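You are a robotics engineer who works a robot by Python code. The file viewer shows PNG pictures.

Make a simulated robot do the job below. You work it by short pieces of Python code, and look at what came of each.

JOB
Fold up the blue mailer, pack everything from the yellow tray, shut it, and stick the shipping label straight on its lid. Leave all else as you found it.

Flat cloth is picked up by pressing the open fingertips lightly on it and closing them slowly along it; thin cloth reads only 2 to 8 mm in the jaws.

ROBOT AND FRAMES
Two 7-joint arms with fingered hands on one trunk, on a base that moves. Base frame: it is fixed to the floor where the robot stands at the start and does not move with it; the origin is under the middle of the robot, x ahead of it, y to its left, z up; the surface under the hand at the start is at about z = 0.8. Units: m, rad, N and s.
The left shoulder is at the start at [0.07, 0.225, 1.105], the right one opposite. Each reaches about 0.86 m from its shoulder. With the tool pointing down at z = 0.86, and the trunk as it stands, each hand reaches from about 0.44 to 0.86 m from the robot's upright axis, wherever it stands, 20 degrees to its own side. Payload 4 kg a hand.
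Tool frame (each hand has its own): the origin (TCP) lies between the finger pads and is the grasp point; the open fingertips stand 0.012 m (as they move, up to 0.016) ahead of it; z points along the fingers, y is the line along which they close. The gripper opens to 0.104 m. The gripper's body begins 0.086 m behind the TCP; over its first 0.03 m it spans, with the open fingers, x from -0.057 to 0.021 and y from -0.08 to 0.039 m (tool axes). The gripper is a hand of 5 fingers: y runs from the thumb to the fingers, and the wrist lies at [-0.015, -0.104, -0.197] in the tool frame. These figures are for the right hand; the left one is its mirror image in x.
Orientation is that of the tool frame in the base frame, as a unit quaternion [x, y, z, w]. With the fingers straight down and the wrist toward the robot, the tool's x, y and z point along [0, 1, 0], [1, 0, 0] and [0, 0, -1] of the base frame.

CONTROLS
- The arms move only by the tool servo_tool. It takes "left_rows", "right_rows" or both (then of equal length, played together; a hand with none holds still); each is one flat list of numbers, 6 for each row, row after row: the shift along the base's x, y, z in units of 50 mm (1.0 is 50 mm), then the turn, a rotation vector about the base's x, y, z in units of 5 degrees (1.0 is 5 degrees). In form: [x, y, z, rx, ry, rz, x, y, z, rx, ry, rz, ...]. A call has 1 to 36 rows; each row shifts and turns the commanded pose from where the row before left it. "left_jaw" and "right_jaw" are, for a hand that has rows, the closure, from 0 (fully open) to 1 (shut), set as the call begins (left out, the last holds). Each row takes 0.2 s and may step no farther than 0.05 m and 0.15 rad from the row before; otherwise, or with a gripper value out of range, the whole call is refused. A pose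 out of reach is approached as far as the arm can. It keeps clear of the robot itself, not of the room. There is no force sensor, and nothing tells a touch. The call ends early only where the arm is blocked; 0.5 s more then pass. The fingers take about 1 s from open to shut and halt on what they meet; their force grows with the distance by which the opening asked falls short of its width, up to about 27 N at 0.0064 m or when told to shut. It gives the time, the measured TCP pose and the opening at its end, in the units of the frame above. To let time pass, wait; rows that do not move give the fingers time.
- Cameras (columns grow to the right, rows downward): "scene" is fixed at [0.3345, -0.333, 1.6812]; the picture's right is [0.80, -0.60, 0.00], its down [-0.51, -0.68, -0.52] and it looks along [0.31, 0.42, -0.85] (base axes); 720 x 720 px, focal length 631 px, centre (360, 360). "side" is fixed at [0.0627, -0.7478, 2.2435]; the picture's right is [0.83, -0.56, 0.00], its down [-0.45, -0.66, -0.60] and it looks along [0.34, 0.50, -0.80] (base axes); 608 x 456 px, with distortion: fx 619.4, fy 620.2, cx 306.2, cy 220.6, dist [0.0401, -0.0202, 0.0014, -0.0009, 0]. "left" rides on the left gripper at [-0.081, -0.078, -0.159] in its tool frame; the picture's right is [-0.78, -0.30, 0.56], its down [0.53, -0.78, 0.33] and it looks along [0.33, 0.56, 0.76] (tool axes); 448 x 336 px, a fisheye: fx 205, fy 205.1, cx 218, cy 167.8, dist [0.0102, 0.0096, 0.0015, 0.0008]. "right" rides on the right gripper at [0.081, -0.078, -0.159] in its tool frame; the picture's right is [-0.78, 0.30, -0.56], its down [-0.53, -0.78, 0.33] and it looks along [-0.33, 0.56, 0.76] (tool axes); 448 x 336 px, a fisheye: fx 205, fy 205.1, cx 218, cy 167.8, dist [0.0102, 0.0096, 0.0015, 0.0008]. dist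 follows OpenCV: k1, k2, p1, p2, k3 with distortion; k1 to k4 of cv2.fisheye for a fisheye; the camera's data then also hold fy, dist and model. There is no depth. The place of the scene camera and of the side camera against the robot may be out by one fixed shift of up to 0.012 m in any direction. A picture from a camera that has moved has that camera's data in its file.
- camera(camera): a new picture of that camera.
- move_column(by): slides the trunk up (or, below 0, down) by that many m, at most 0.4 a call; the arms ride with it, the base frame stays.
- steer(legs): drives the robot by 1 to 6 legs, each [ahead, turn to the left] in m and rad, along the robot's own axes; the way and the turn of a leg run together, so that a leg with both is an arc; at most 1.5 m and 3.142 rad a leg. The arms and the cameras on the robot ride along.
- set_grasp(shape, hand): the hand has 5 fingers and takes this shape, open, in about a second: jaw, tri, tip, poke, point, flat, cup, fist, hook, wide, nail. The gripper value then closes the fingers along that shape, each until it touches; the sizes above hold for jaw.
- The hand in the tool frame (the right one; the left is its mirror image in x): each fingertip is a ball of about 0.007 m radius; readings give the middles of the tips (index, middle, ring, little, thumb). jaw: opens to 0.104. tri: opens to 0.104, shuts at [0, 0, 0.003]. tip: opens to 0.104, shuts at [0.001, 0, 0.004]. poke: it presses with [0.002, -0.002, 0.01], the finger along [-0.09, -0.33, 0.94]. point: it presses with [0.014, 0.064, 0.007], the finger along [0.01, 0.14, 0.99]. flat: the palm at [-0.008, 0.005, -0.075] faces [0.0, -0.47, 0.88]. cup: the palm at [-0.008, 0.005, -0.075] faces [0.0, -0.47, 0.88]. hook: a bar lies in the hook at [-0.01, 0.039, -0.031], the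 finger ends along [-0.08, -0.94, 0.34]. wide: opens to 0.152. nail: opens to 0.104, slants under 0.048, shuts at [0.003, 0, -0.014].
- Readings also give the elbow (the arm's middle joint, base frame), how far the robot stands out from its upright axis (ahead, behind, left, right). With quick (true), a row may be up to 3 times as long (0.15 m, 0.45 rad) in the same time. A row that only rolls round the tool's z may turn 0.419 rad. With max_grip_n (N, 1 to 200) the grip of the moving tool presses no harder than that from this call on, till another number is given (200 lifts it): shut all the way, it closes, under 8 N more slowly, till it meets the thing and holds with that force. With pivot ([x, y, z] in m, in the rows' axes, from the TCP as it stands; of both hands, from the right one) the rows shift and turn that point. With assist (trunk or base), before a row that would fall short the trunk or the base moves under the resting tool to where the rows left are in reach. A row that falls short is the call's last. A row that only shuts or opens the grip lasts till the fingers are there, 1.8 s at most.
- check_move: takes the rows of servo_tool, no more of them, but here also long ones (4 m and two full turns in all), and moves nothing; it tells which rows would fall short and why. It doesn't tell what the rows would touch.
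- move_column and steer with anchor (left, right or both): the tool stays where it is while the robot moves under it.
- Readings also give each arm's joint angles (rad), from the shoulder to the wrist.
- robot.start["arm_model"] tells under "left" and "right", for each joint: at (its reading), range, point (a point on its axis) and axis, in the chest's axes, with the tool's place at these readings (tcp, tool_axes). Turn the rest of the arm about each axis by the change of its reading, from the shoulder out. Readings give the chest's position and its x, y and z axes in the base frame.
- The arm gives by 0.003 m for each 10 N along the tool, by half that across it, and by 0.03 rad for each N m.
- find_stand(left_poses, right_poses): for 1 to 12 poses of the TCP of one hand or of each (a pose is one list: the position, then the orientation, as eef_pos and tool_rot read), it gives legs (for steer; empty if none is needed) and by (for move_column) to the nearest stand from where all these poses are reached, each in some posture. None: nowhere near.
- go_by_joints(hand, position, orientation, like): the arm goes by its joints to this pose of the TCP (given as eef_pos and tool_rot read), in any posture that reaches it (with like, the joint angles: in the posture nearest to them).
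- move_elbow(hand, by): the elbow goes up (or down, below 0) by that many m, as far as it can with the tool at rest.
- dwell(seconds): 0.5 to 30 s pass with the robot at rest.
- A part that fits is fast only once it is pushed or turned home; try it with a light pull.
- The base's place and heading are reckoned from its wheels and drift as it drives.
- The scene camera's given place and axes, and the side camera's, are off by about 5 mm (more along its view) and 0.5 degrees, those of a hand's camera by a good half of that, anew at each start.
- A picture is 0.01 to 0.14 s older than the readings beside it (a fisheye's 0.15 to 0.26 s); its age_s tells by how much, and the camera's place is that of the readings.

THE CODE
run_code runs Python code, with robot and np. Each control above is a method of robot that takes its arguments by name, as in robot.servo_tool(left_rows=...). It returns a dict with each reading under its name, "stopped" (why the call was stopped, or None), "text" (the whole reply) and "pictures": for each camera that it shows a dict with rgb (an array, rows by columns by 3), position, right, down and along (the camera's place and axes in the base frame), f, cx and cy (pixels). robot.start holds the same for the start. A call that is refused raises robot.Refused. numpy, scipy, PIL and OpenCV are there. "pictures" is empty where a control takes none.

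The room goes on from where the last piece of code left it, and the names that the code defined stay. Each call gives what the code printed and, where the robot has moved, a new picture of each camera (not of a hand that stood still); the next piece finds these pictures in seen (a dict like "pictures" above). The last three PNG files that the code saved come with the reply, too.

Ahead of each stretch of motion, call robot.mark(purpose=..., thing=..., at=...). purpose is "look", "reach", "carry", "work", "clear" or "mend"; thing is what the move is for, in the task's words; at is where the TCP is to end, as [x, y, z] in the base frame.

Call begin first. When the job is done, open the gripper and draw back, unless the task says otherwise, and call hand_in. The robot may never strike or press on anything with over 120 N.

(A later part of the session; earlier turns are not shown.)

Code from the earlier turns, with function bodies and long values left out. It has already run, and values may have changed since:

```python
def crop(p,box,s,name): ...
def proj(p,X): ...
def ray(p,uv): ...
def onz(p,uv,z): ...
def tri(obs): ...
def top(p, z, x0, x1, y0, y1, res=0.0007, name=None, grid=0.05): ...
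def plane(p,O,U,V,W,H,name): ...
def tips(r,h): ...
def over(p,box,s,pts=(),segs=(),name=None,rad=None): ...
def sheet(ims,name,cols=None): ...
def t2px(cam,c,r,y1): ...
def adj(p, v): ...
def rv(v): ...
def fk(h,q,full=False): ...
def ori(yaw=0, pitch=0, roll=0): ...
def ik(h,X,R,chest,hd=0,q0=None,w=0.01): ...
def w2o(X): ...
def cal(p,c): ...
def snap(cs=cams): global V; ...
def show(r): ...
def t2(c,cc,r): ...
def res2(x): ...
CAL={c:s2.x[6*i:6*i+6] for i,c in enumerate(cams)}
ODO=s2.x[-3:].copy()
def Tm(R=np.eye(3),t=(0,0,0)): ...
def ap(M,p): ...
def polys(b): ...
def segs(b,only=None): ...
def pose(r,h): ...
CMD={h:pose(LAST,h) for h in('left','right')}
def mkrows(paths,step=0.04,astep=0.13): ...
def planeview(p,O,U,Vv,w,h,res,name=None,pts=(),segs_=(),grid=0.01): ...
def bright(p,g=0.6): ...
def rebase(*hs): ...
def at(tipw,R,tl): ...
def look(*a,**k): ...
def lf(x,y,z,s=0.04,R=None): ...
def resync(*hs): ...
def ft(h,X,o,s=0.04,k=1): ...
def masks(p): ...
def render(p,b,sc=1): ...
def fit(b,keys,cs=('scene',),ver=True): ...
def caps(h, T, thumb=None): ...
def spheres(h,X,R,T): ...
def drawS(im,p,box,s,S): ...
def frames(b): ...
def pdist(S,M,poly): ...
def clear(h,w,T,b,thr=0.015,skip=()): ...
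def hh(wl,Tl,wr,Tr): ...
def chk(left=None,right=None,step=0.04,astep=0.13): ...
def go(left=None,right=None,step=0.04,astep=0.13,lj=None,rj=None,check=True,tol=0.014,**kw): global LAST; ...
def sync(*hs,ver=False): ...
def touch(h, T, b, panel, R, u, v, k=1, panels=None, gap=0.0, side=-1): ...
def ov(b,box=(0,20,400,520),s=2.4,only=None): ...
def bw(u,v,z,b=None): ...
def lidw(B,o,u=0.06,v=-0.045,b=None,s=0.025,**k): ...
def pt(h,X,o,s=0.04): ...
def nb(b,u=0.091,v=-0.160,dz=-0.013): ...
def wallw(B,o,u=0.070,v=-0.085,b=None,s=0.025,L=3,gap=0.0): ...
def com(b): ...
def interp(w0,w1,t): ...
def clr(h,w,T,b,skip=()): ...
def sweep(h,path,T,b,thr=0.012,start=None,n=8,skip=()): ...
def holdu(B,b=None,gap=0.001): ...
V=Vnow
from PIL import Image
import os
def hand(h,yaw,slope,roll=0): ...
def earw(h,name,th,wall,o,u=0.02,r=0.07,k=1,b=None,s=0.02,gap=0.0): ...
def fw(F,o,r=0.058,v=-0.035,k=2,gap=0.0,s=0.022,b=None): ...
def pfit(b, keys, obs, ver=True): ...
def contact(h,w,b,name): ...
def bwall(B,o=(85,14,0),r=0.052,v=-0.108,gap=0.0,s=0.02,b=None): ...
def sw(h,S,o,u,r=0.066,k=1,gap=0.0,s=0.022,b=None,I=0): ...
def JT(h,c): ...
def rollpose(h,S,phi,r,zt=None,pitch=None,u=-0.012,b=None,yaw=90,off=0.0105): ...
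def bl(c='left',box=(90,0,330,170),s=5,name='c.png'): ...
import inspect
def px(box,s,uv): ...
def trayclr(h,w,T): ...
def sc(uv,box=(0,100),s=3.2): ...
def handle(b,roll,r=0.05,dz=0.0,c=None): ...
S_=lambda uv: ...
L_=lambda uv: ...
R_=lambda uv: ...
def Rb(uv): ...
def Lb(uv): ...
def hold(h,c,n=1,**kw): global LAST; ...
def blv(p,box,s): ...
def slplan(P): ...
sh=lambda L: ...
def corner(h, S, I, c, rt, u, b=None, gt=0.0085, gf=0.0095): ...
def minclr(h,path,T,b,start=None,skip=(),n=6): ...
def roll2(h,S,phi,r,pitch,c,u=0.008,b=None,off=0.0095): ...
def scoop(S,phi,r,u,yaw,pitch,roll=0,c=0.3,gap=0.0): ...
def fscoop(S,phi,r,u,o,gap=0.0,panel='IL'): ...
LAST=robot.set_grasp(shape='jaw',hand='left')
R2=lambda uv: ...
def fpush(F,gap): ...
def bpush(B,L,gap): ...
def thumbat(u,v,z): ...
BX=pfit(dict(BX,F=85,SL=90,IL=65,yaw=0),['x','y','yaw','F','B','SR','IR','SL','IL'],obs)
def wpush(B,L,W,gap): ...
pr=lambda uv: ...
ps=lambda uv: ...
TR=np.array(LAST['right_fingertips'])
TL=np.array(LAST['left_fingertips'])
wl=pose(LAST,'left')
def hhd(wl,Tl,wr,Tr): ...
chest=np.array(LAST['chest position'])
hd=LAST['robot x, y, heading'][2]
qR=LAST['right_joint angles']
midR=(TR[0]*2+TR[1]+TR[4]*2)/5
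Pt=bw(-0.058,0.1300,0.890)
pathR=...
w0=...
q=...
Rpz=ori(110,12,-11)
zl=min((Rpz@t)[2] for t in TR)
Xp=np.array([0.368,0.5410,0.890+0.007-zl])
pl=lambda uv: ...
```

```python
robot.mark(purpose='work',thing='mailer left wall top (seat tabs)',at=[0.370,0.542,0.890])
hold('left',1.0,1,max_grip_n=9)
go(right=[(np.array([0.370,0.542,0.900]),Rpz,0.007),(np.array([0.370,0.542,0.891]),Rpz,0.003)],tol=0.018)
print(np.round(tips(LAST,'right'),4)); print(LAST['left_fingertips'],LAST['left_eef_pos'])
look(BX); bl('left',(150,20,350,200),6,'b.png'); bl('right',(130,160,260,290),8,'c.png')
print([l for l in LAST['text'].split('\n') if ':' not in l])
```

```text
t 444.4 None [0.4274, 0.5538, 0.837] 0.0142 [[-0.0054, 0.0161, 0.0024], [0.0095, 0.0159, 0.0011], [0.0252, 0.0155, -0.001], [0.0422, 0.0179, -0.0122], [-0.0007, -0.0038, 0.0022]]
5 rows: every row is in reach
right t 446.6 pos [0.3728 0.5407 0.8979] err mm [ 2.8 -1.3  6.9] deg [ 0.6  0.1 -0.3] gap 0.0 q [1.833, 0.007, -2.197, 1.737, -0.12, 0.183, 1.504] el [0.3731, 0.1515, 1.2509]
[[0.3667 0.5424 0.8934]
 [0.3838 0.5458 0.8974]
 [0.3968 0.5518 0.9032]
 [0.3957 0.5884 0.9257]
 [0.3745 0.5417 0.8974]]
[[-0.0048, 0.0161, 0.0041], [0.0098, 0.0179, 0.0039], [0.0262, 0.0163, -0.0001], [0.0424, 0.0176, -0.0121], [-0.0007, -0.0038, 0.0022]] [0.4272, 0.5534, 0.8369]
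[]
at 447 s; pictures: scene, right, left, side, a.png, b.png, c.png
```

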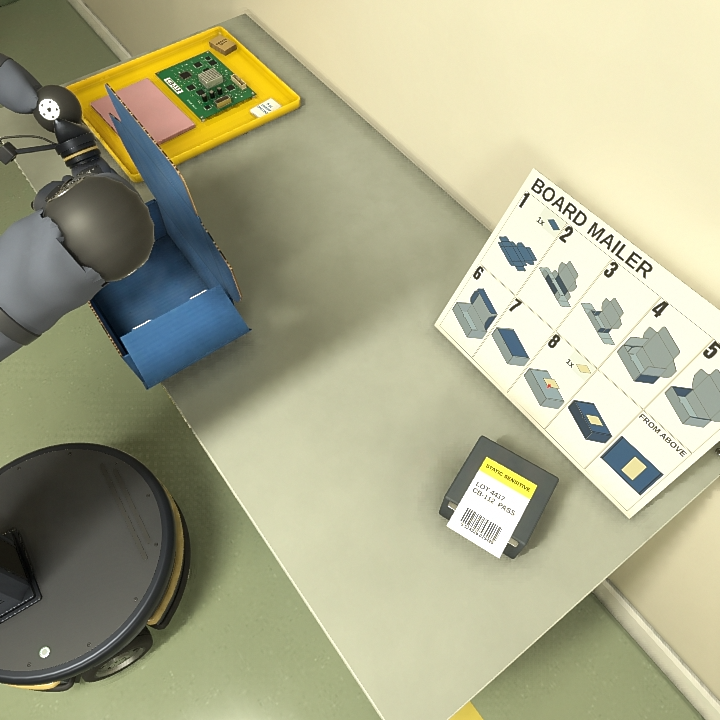

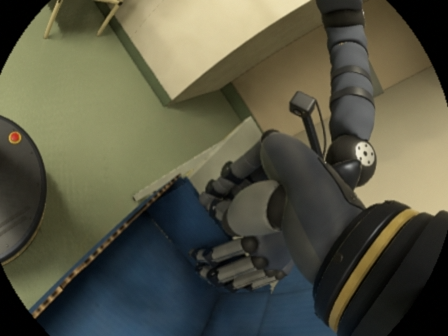

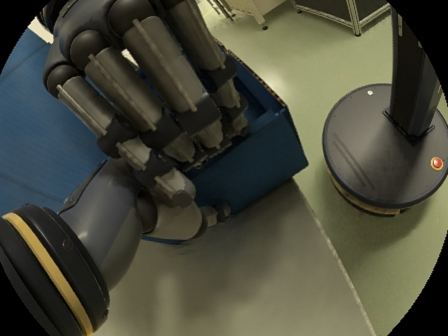

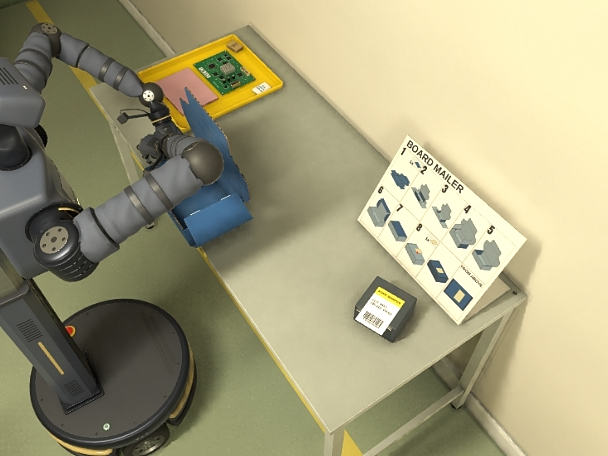

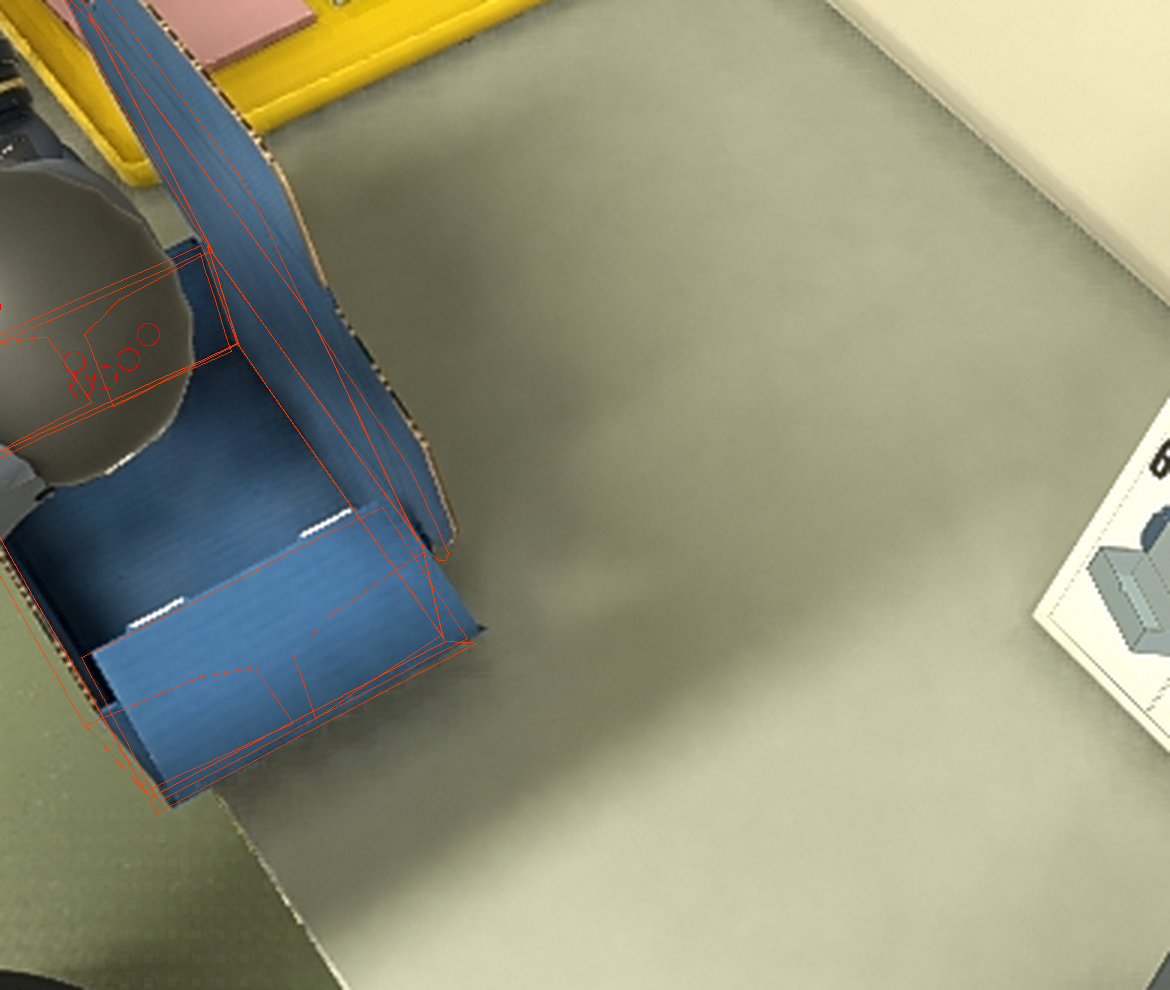

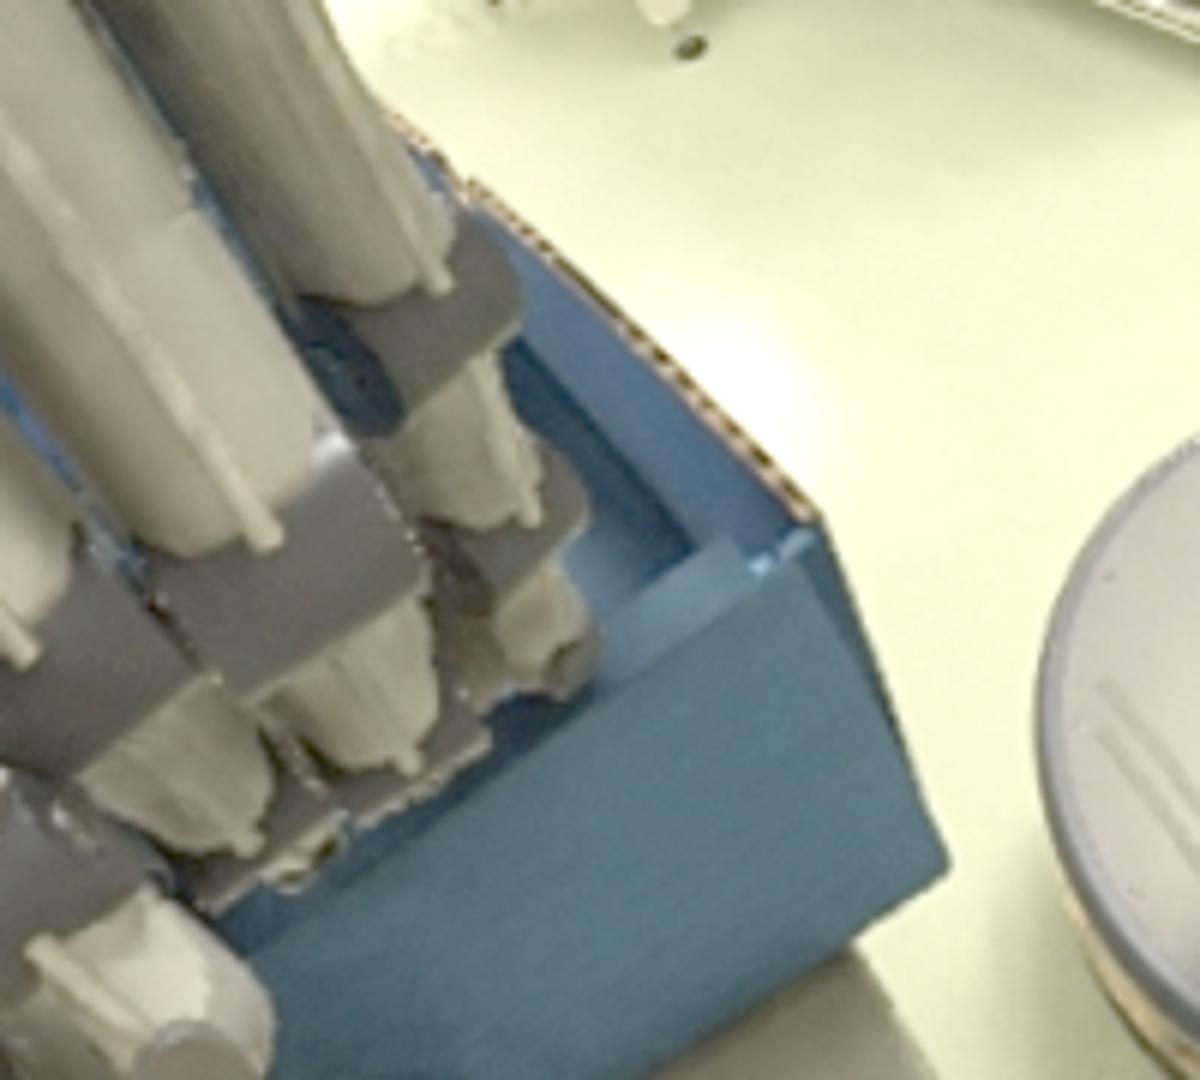

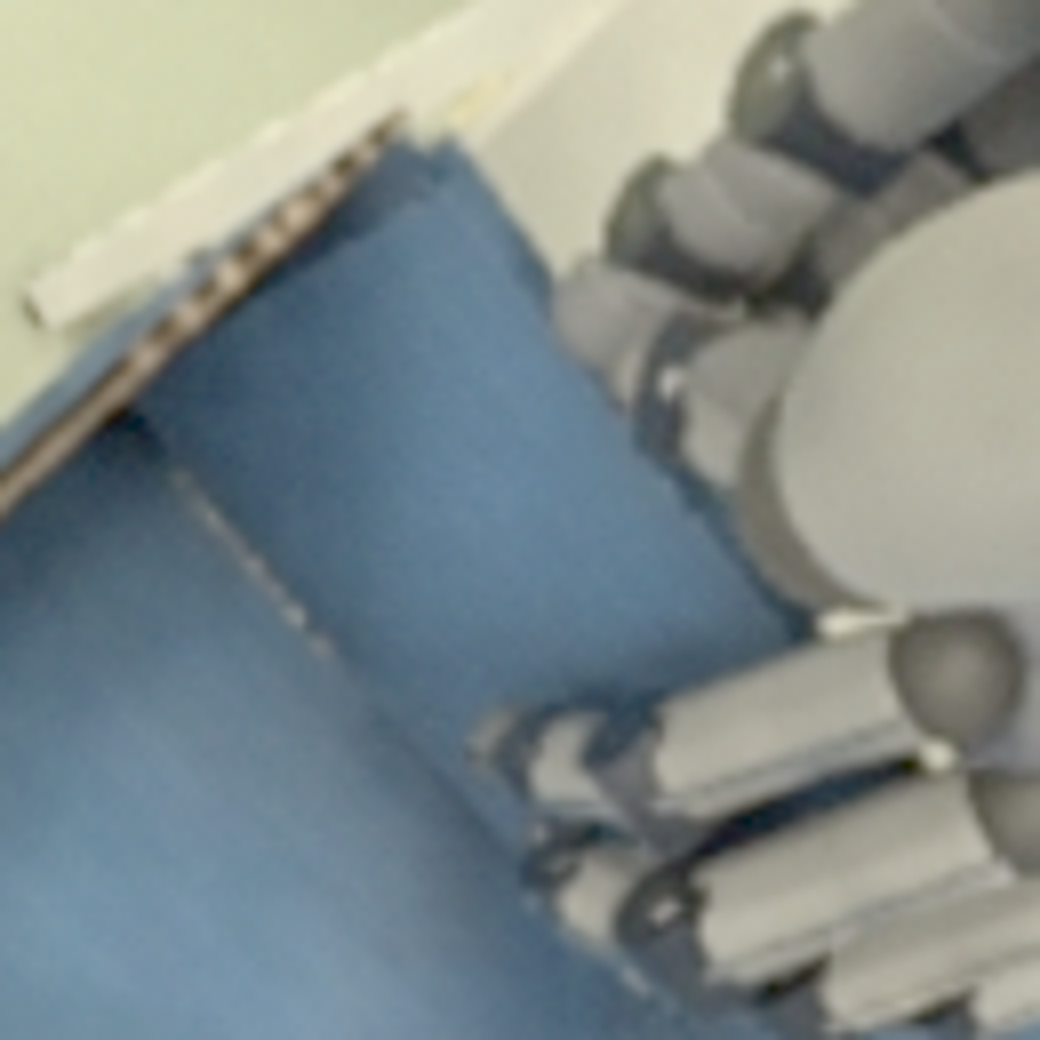

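```python
robot.mark(purpose='work',thing='mailer left wall tabs (check that they hold)',at=[0.370,0.542,0.905])
hold('left',0.80,2,max_grip_n=200)
go(right=[(np.array([0.370,0.541,0.906]),Rpz,0.006)],tol=0.018)
print(np.round(tips(LAST,'right'),4)); print(LAST['left_fingertips'],LAST['left_eef_pos'],LAST['left_finger_gap'])
look(BX); bl('left',(150,20,350,200),6,'b.png'); bl('right',(130,160,260,290),8,'c.png'); os.remove('a.png')
```

```text
t 449.4 None [0.4276, 0.5538, 0.8372] 0.0234 [[-0.0061, 0.0184, 0.0039], [0.0117, 0.0184, 0.0035], [0.0279, 0.0181, 0.0004], [0.0422, 0.02, -0.0115], [0.0011, -0.0177, 0.003]]
3 rows: every row is in reach
right t 450.4 pos [0.3706 0.5405 0.9053] err mm [ 0.6 -0.5 -0.7] deg [ 0.2  0.  -0.1] gap 0.0 q [1.862, 0.009, -2.197, 1.751, -0.112, 0.188, 1.515] el [0.3704, 0.1511, 1.2581]
[[0.3635 0.5418 0.9005]
 [0.3816 0.5457 0.9048]
 [0.3946 0.5518 0.9106]
 [0.3933 0.5884 0.9329]
 [0.3717 0.5429 0.9064]]
[[-0.0062, 0.0172, 0.0039], [0.0107, 0.0172, 0.0041], [0.0279, 0.0181, 0.0004], [0.0422, 0.02, -0.0115], [0.0011, -0.0177, 0.003]] [0.4301, 0.5542, 0.836] 0.0218
at 450 s; pictures: scene, right, left, side, b.png, c.png
```

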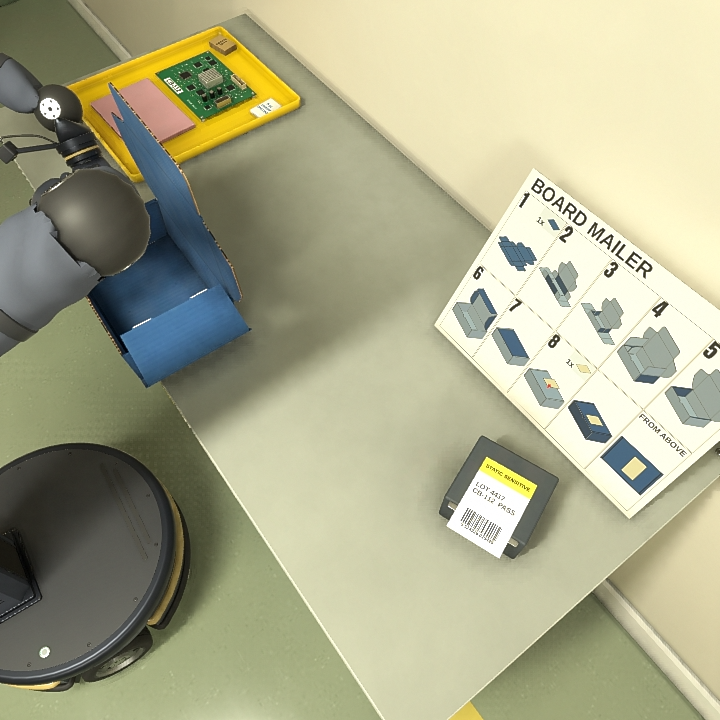

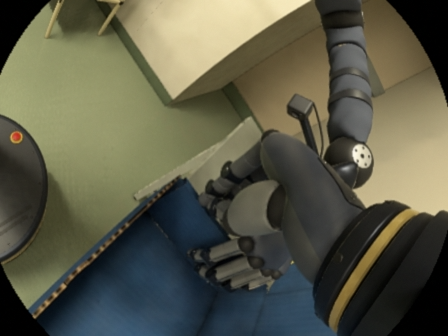

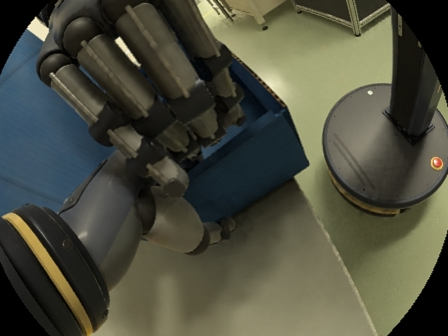

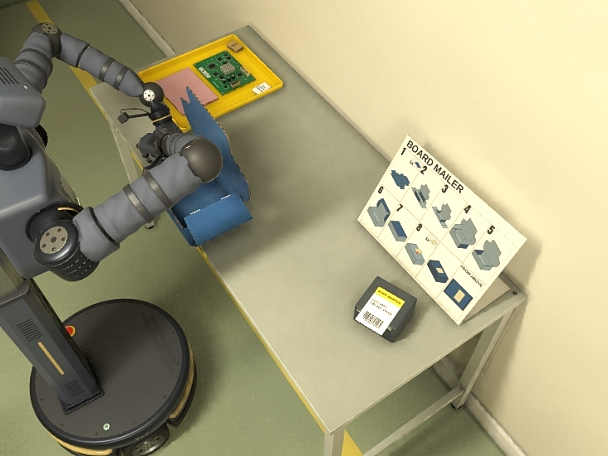

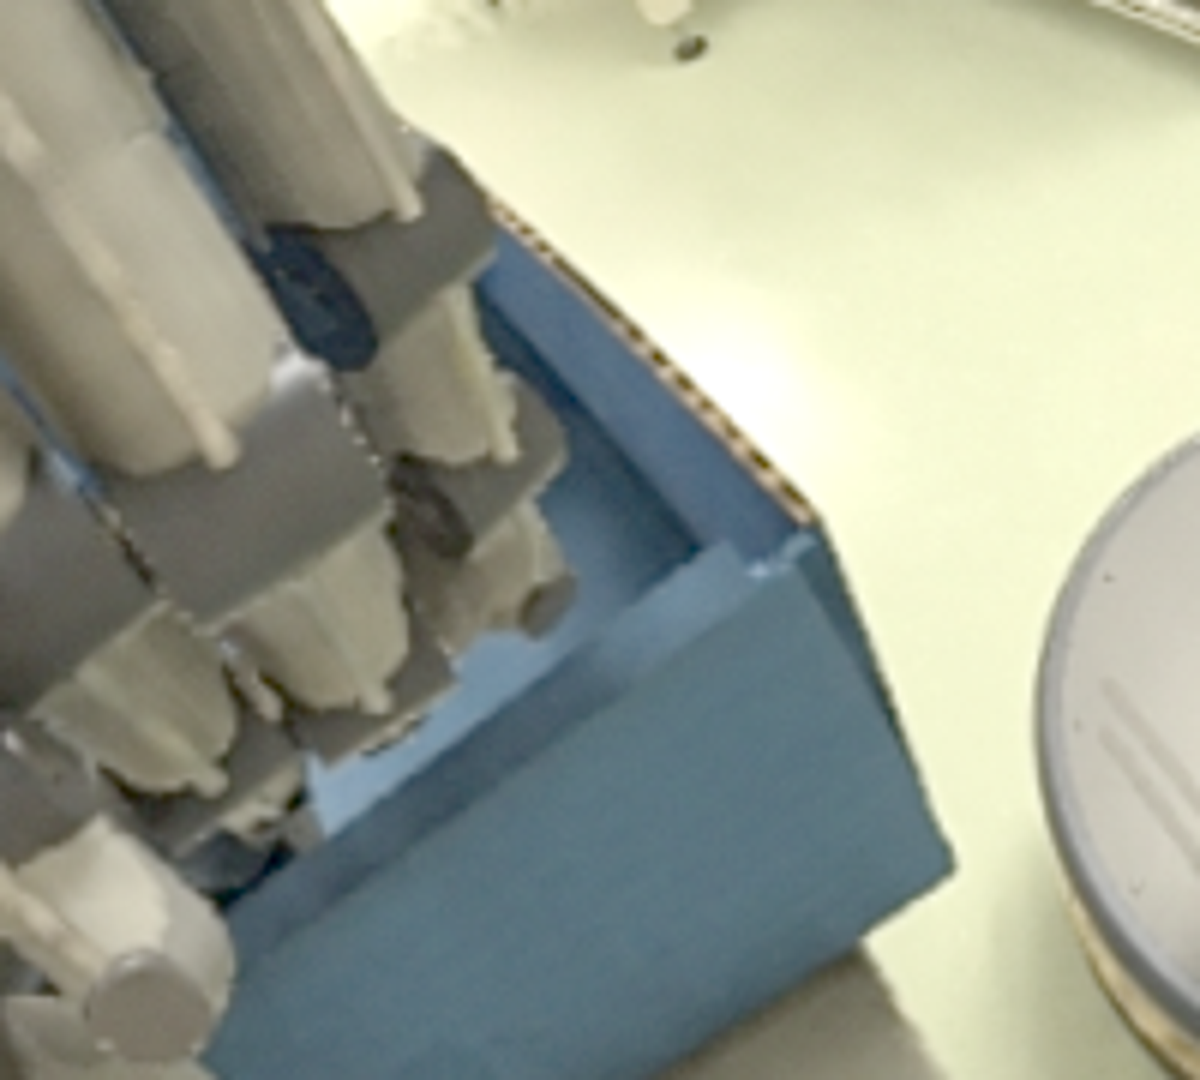

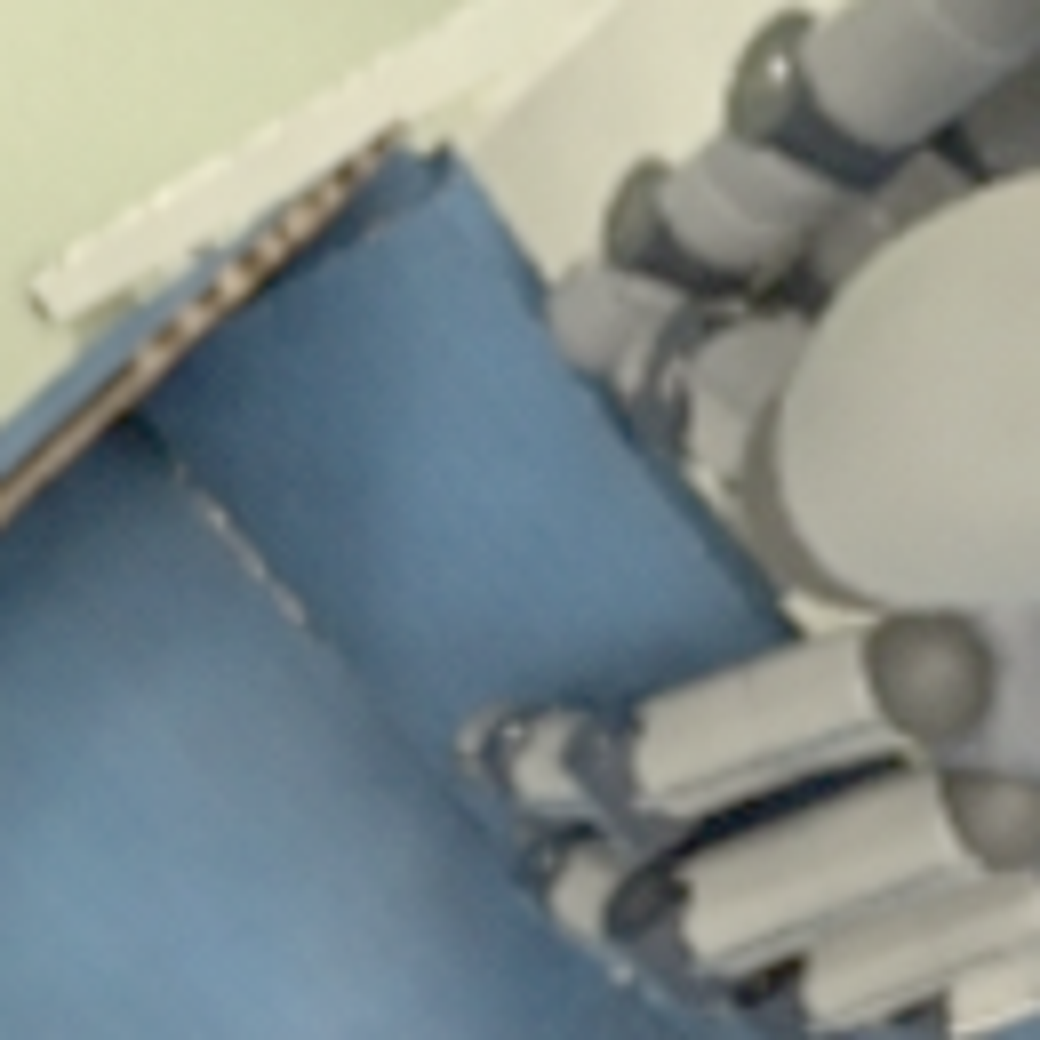

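```python
robot.mark(purpose='clear',thing='mailer left wall',at=[0.4294,0.547,0.840])
X0,R0_=CMD['left']
go(left=[(X0+[0,-0.005,0.003],R0_,0.003)],lj=0.6)
print(LAST['left_fingertips'],LAST['left_eef_pos'],LAST['left_finger_gap'])
look(BX); bl('left',(150,20,350,200),6,'b.png'); bl('right',(130,160,260,290),8,'c.png'); os.remove('a.png')
```

```text
2 rows: every row is in reach
left t 451.8 pos [0.4309 0.5493 0.84  ] err mm [1.5 0.9 0.2] deg [-0.3 -0.   0. ] gap 0.0433 q [1.574, 1.061, -2.046, 1.887, -1.0, 0.677, 1.974] el [0.2664, 0.8712, 1.1682]
[[-0.0055, 0.0281, 0.0043], [0.0111, 0.0282, 0.0037], [0.0276, 0.0279, 0.0003], [0.0427, 0.0302, -0.012], [0.0001, -0.0297, 0.0032]] [0.4309, 0.5493, 0.84] 0.0433
at 452 s; pictures: scene, left, side, b.png, c.png
```

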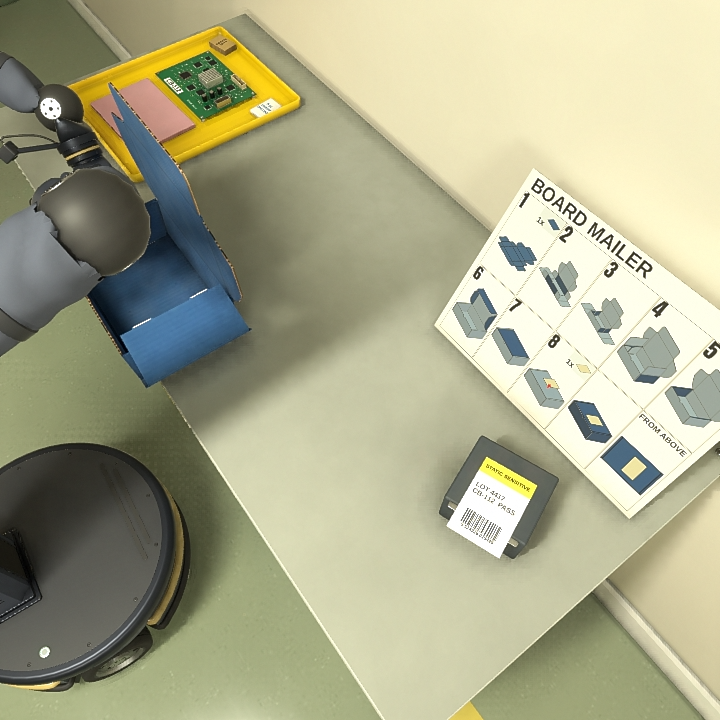

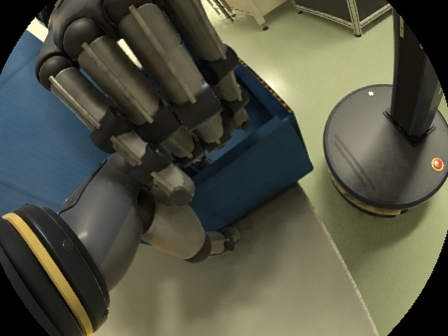

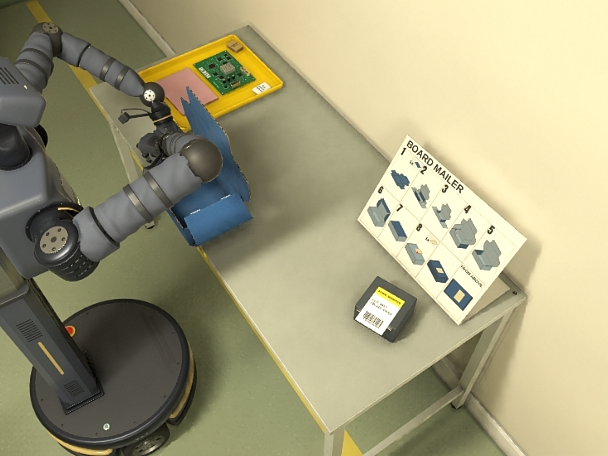

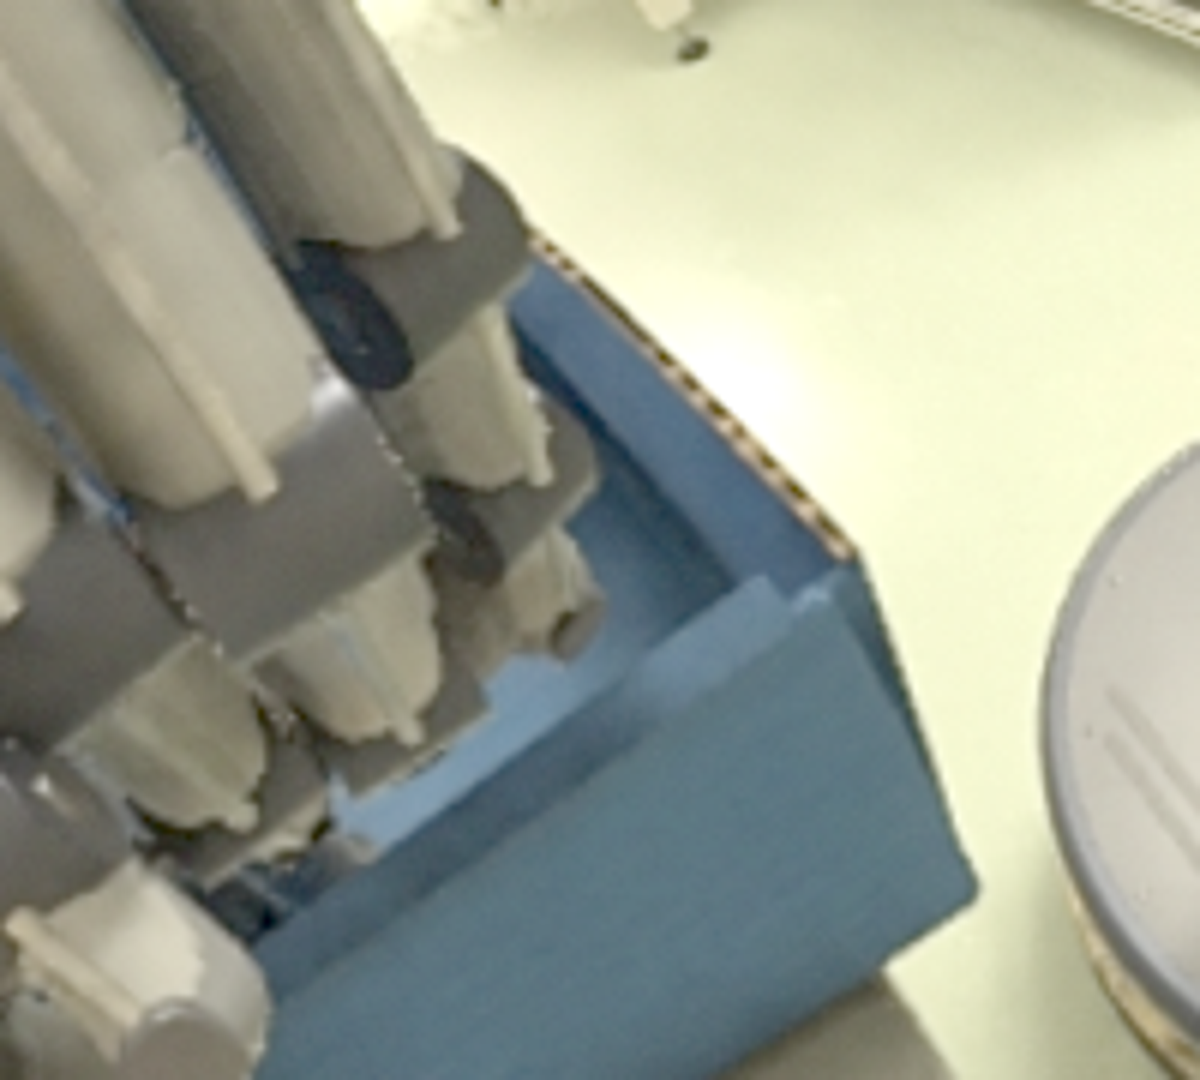

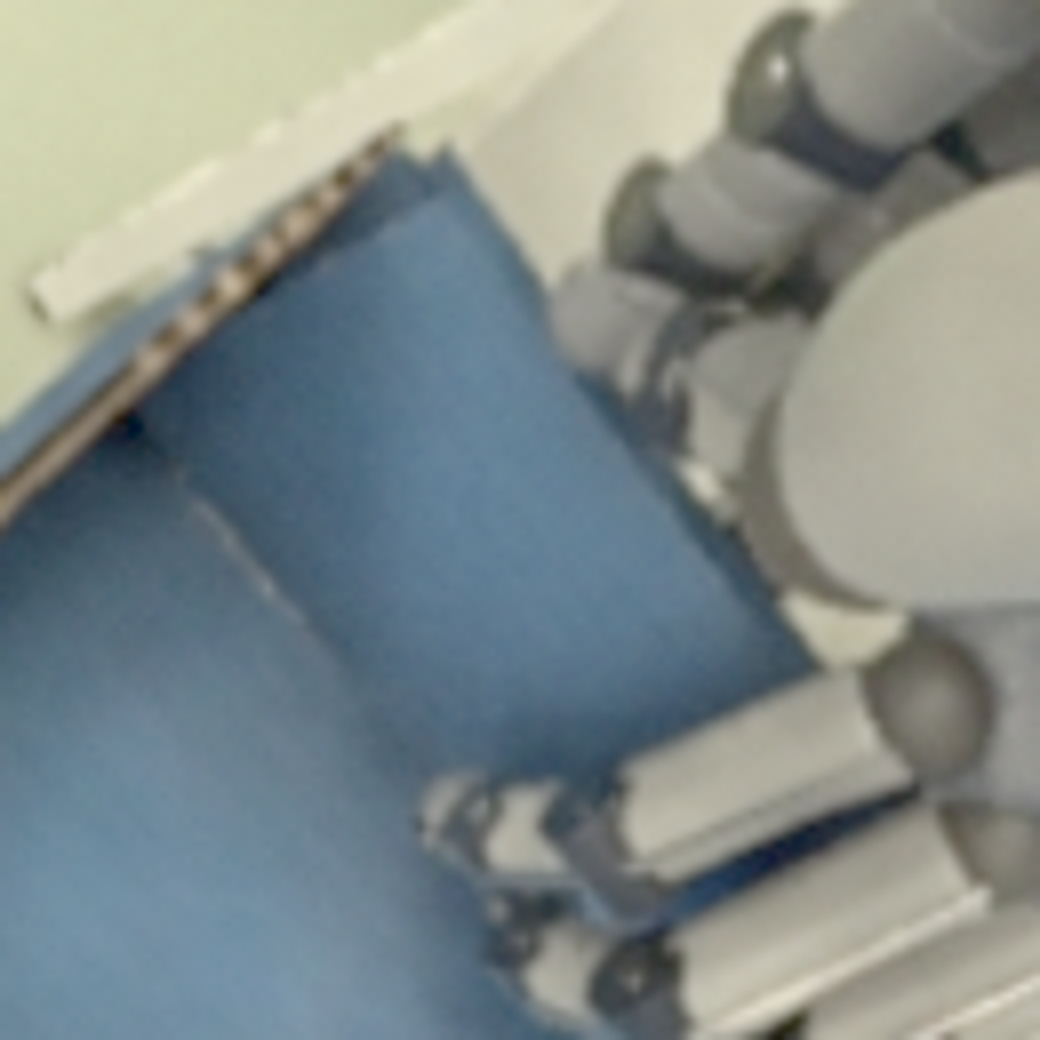

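```python
print(ODO, CAL)
ims=[robot.camera(camera='scene')['pictures']['scene']['rgb'].astype(float) for i in range(4)]
avg=np.mean(ims,0).astype('uint8')
Image.fromarray(avg[15:185,60:310]).resize((250*6,170*6),Image.BICUBIC).save('a.png')
Image.fromarray(V['side']['rgb'][25:140,130:295]).resize((165*7,115*7),Image.BICUBIC).save('b.png')
```

```text
[-0.015   0.0067  0.0068] {'scene': array([-0.0077, -0.0087, -0.0018,  0.0002,  0.0043, -0.0072]), 'side': array([-0.0041, -0.0023, -0.0006,  0.0053, -0.0012,  0.0013]), 'left': array([ 0.001 ,  0.0003,  0.0043, -0.0037, -0.0001,  0.0051]), 'right': array([ 0.0049,  0.0006, -0.0005, -0.0001, -0.0007,  0.0022])}
at 452 s; pictures: a.png, b.png
```

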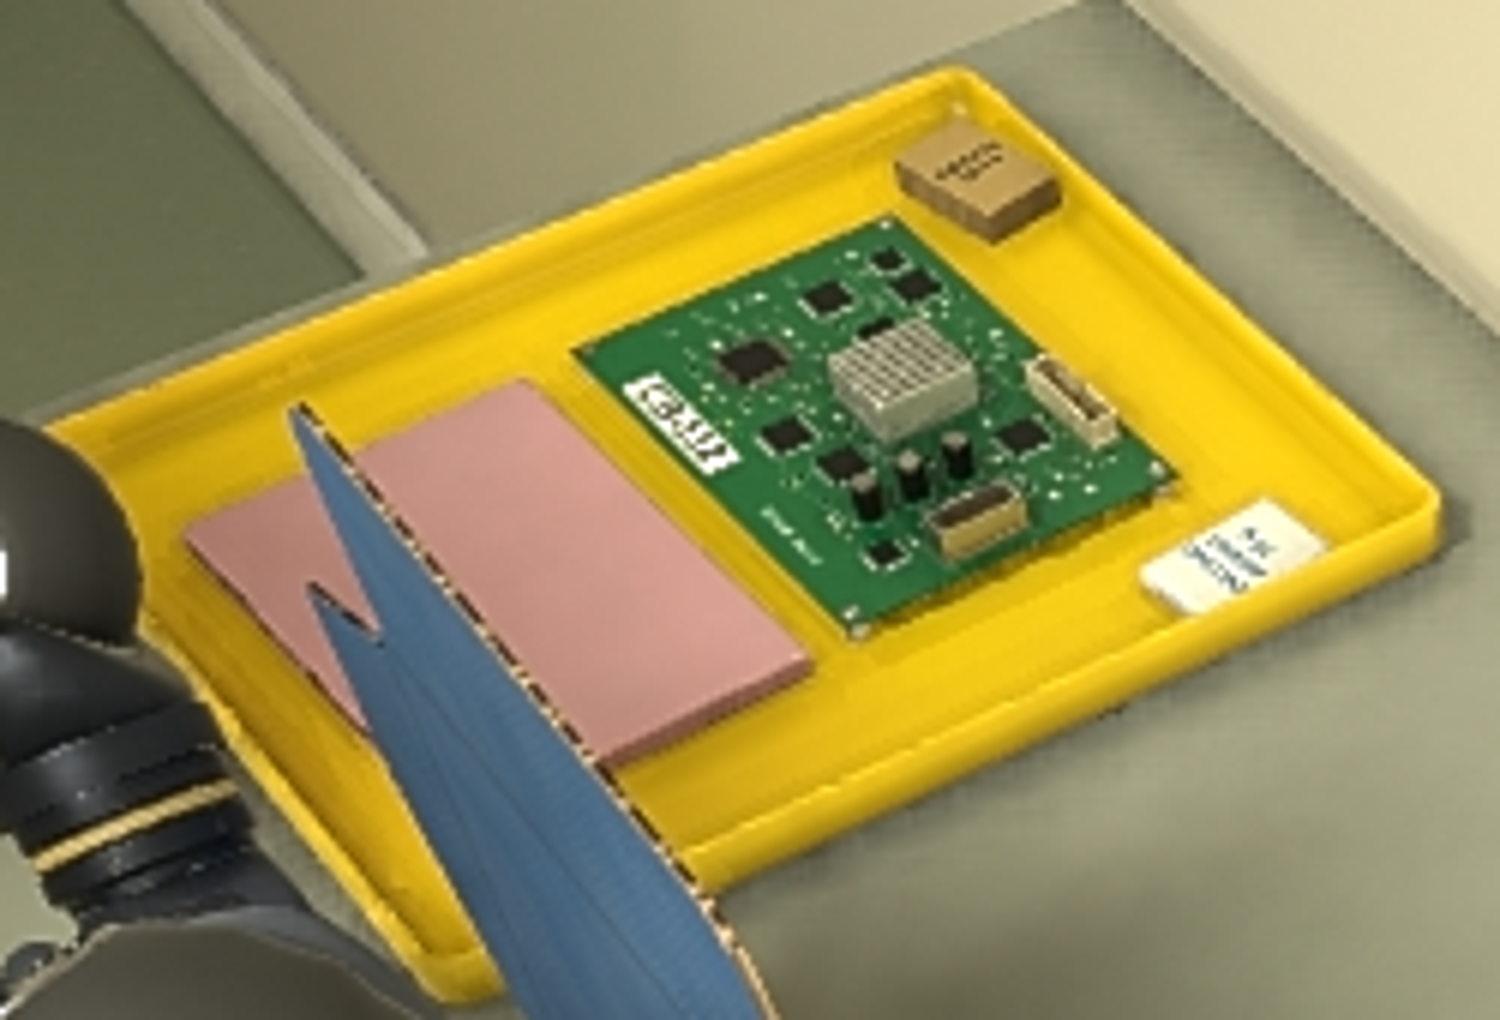

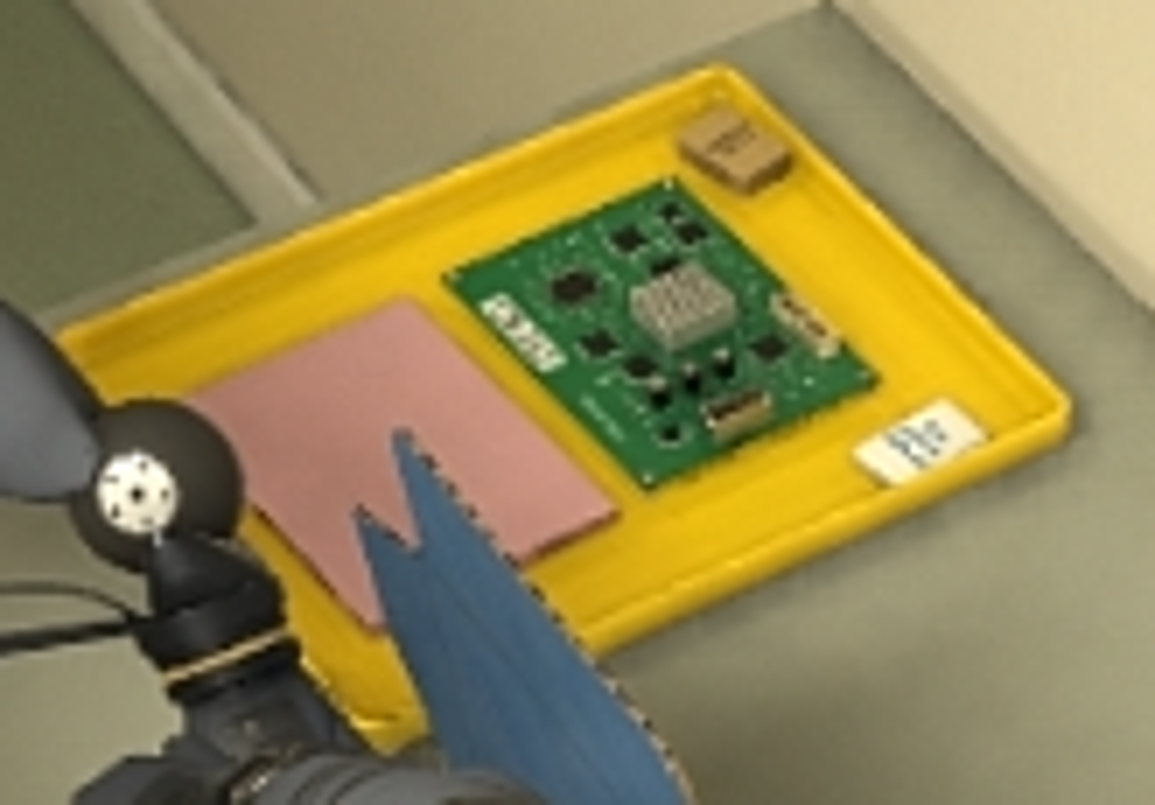

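```python
pa=lambda uv:px((60,15),6,uv); S=V['scene']
def poly(nm,pts,z):
    X=np.array([onz(S,pa(p),z) for p in pts]); print(nm,np.round(X[:,:2],4).tolist(),'sides',np.round([np.linalg.norm(X[i]-X[i-1]) for i in range(1,len(X))],4),'dirs',np.round([np.degrees(np.arctan2(*(X[i]-X[i-1])[1::-1])) for i in range(1,len(X))],1)); return X
FO=poly('foam',[(182,528),(522,377),(812,655)],0.813)
BD=poly('board',[(570,348),(893,213),(1180,473),(848,630),(570,348)],0.811)
HS=poly('sink',[(830,360),(918,320),(975,368),(885,412),(830,360)],0.832)
SP=poly('spares',[(893,160),(960,120),(1060,180),(993,218),(893,160)],0.822)
DS=poly('des',[(1200,612),(1140,570),(1268,498),(1330,545)],0.810)
# heights from vertical edges
def hgt(top,bot,zb):
    B=onz(S,pa(bot),zb); zs=np.linspace(zb,zb+0.05,200); e=[np.linalg.norm(np.array(proj(S,np.r_[B[:2],z])).ravel()[:2]-pa(top)) for z in zs]; return round(zs[np.argmin(e)]-zb,4),round(min(e),1)
print('foam',hgt((812,655),(812,673),0.803),'sink',hgt((885,412),(889,443),0.811),'spares',hgt((993,218),(992,243),0.803),'cap',hgt((956,440),(957,472),0.811),'conn',hgt((945,535),(947,562),0.811))
```

```text
foam [[0.554, 0.9723], [0.6917, 0.9811], [0.7039, 0.78]] sides [0.138  0.2014] dirs [  3.6 -86.6]
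board [[0.715, 0.9896], [0.8542, 0.9939], [0.8617, 0.7939], [0.7214, 0.787], [0.715, 0.9896]] sides [0.1393 0.2001 0.1405 0.2026] dirs [   1.8  -87.8 -177.2   91.8]
sink [[0.7791, 0.897], [0.8168, 0.8993], [0.8196, 0.8622], [0.7806, 0.8587], [0.7791, 0.897]] sides [0.0378 0.0371 0.0392 0.0383] dirs [   3.5  -85.6 -174.8   92.2]
spares [[0.8642, 1.0075], [0.8983, 1.0156], [0.91, 0.959], [0.8769, 0.9526], [0.8642, 1.0075]] sides [0.035  0.0579 0.0337 0.0564] dirs [  13.4  -78.4 -169.1  103. ]
des [[0.8277, 0.7245], [0.8223, 0.7566], [0.8808, 0.7644], [0.8849, 0.7289]] sides [0.0326 0.0591 0.0357] dirs [ 99.5   7.5 -83.5]
foam (np.float64(0.007), np.float64(0.8)) sink (np.float64(0.0126), np.float64(0.5)) spares (np.float64(0.0098), np.float64(0.9)) cap (np.float64(0.0126), np.float64(0.9)) conn (np.float64(0.0108), np.float64(0.6))
at 452 s; pictures: none, as the robot has not moved
```

```python
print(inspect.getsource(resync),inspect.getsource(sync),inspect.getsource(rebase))
robot.mark(purpose='reach',thing='mailer left wall',at=[0.4294,0.5470,0.8405])
X0,R0_=CMD['left']
go(left=[(np.array([0.4294,0.5470,0.8405]),R0_,0.003)],lj=1.0,max_grip_n=200)
hold('left',1.0,3)
look(BX); ov(BX,(0,100,300,400),3.2)
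```

```text
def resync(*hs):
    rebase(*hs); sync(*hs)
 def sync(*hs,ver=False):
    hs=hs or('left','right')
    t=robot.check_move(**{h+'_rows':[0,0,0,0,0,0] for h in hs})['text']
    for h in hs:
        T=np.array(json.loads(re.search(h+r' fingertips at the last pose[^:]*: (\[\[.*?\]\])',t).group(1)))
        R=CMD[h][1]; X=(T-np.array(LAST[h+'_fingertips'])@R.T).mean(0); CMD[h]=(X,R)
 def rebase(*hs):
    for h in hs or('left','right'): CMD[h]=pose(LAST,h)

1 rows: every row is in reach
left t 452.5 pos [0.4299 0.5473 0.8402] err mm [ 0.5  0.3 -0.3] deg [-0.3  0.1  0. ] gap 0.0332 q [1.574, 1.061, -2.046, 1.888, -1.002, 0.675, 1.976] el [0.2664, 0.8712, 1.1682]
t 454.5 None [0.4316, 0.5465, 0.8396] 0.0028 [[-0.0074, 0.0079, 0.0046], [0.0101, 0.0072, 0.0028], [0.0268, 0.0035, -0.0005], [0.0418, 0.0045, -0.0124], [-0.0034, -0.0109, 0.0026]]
at 455 s; pictures: scene, left, side, c.png, a.png, b.png
```

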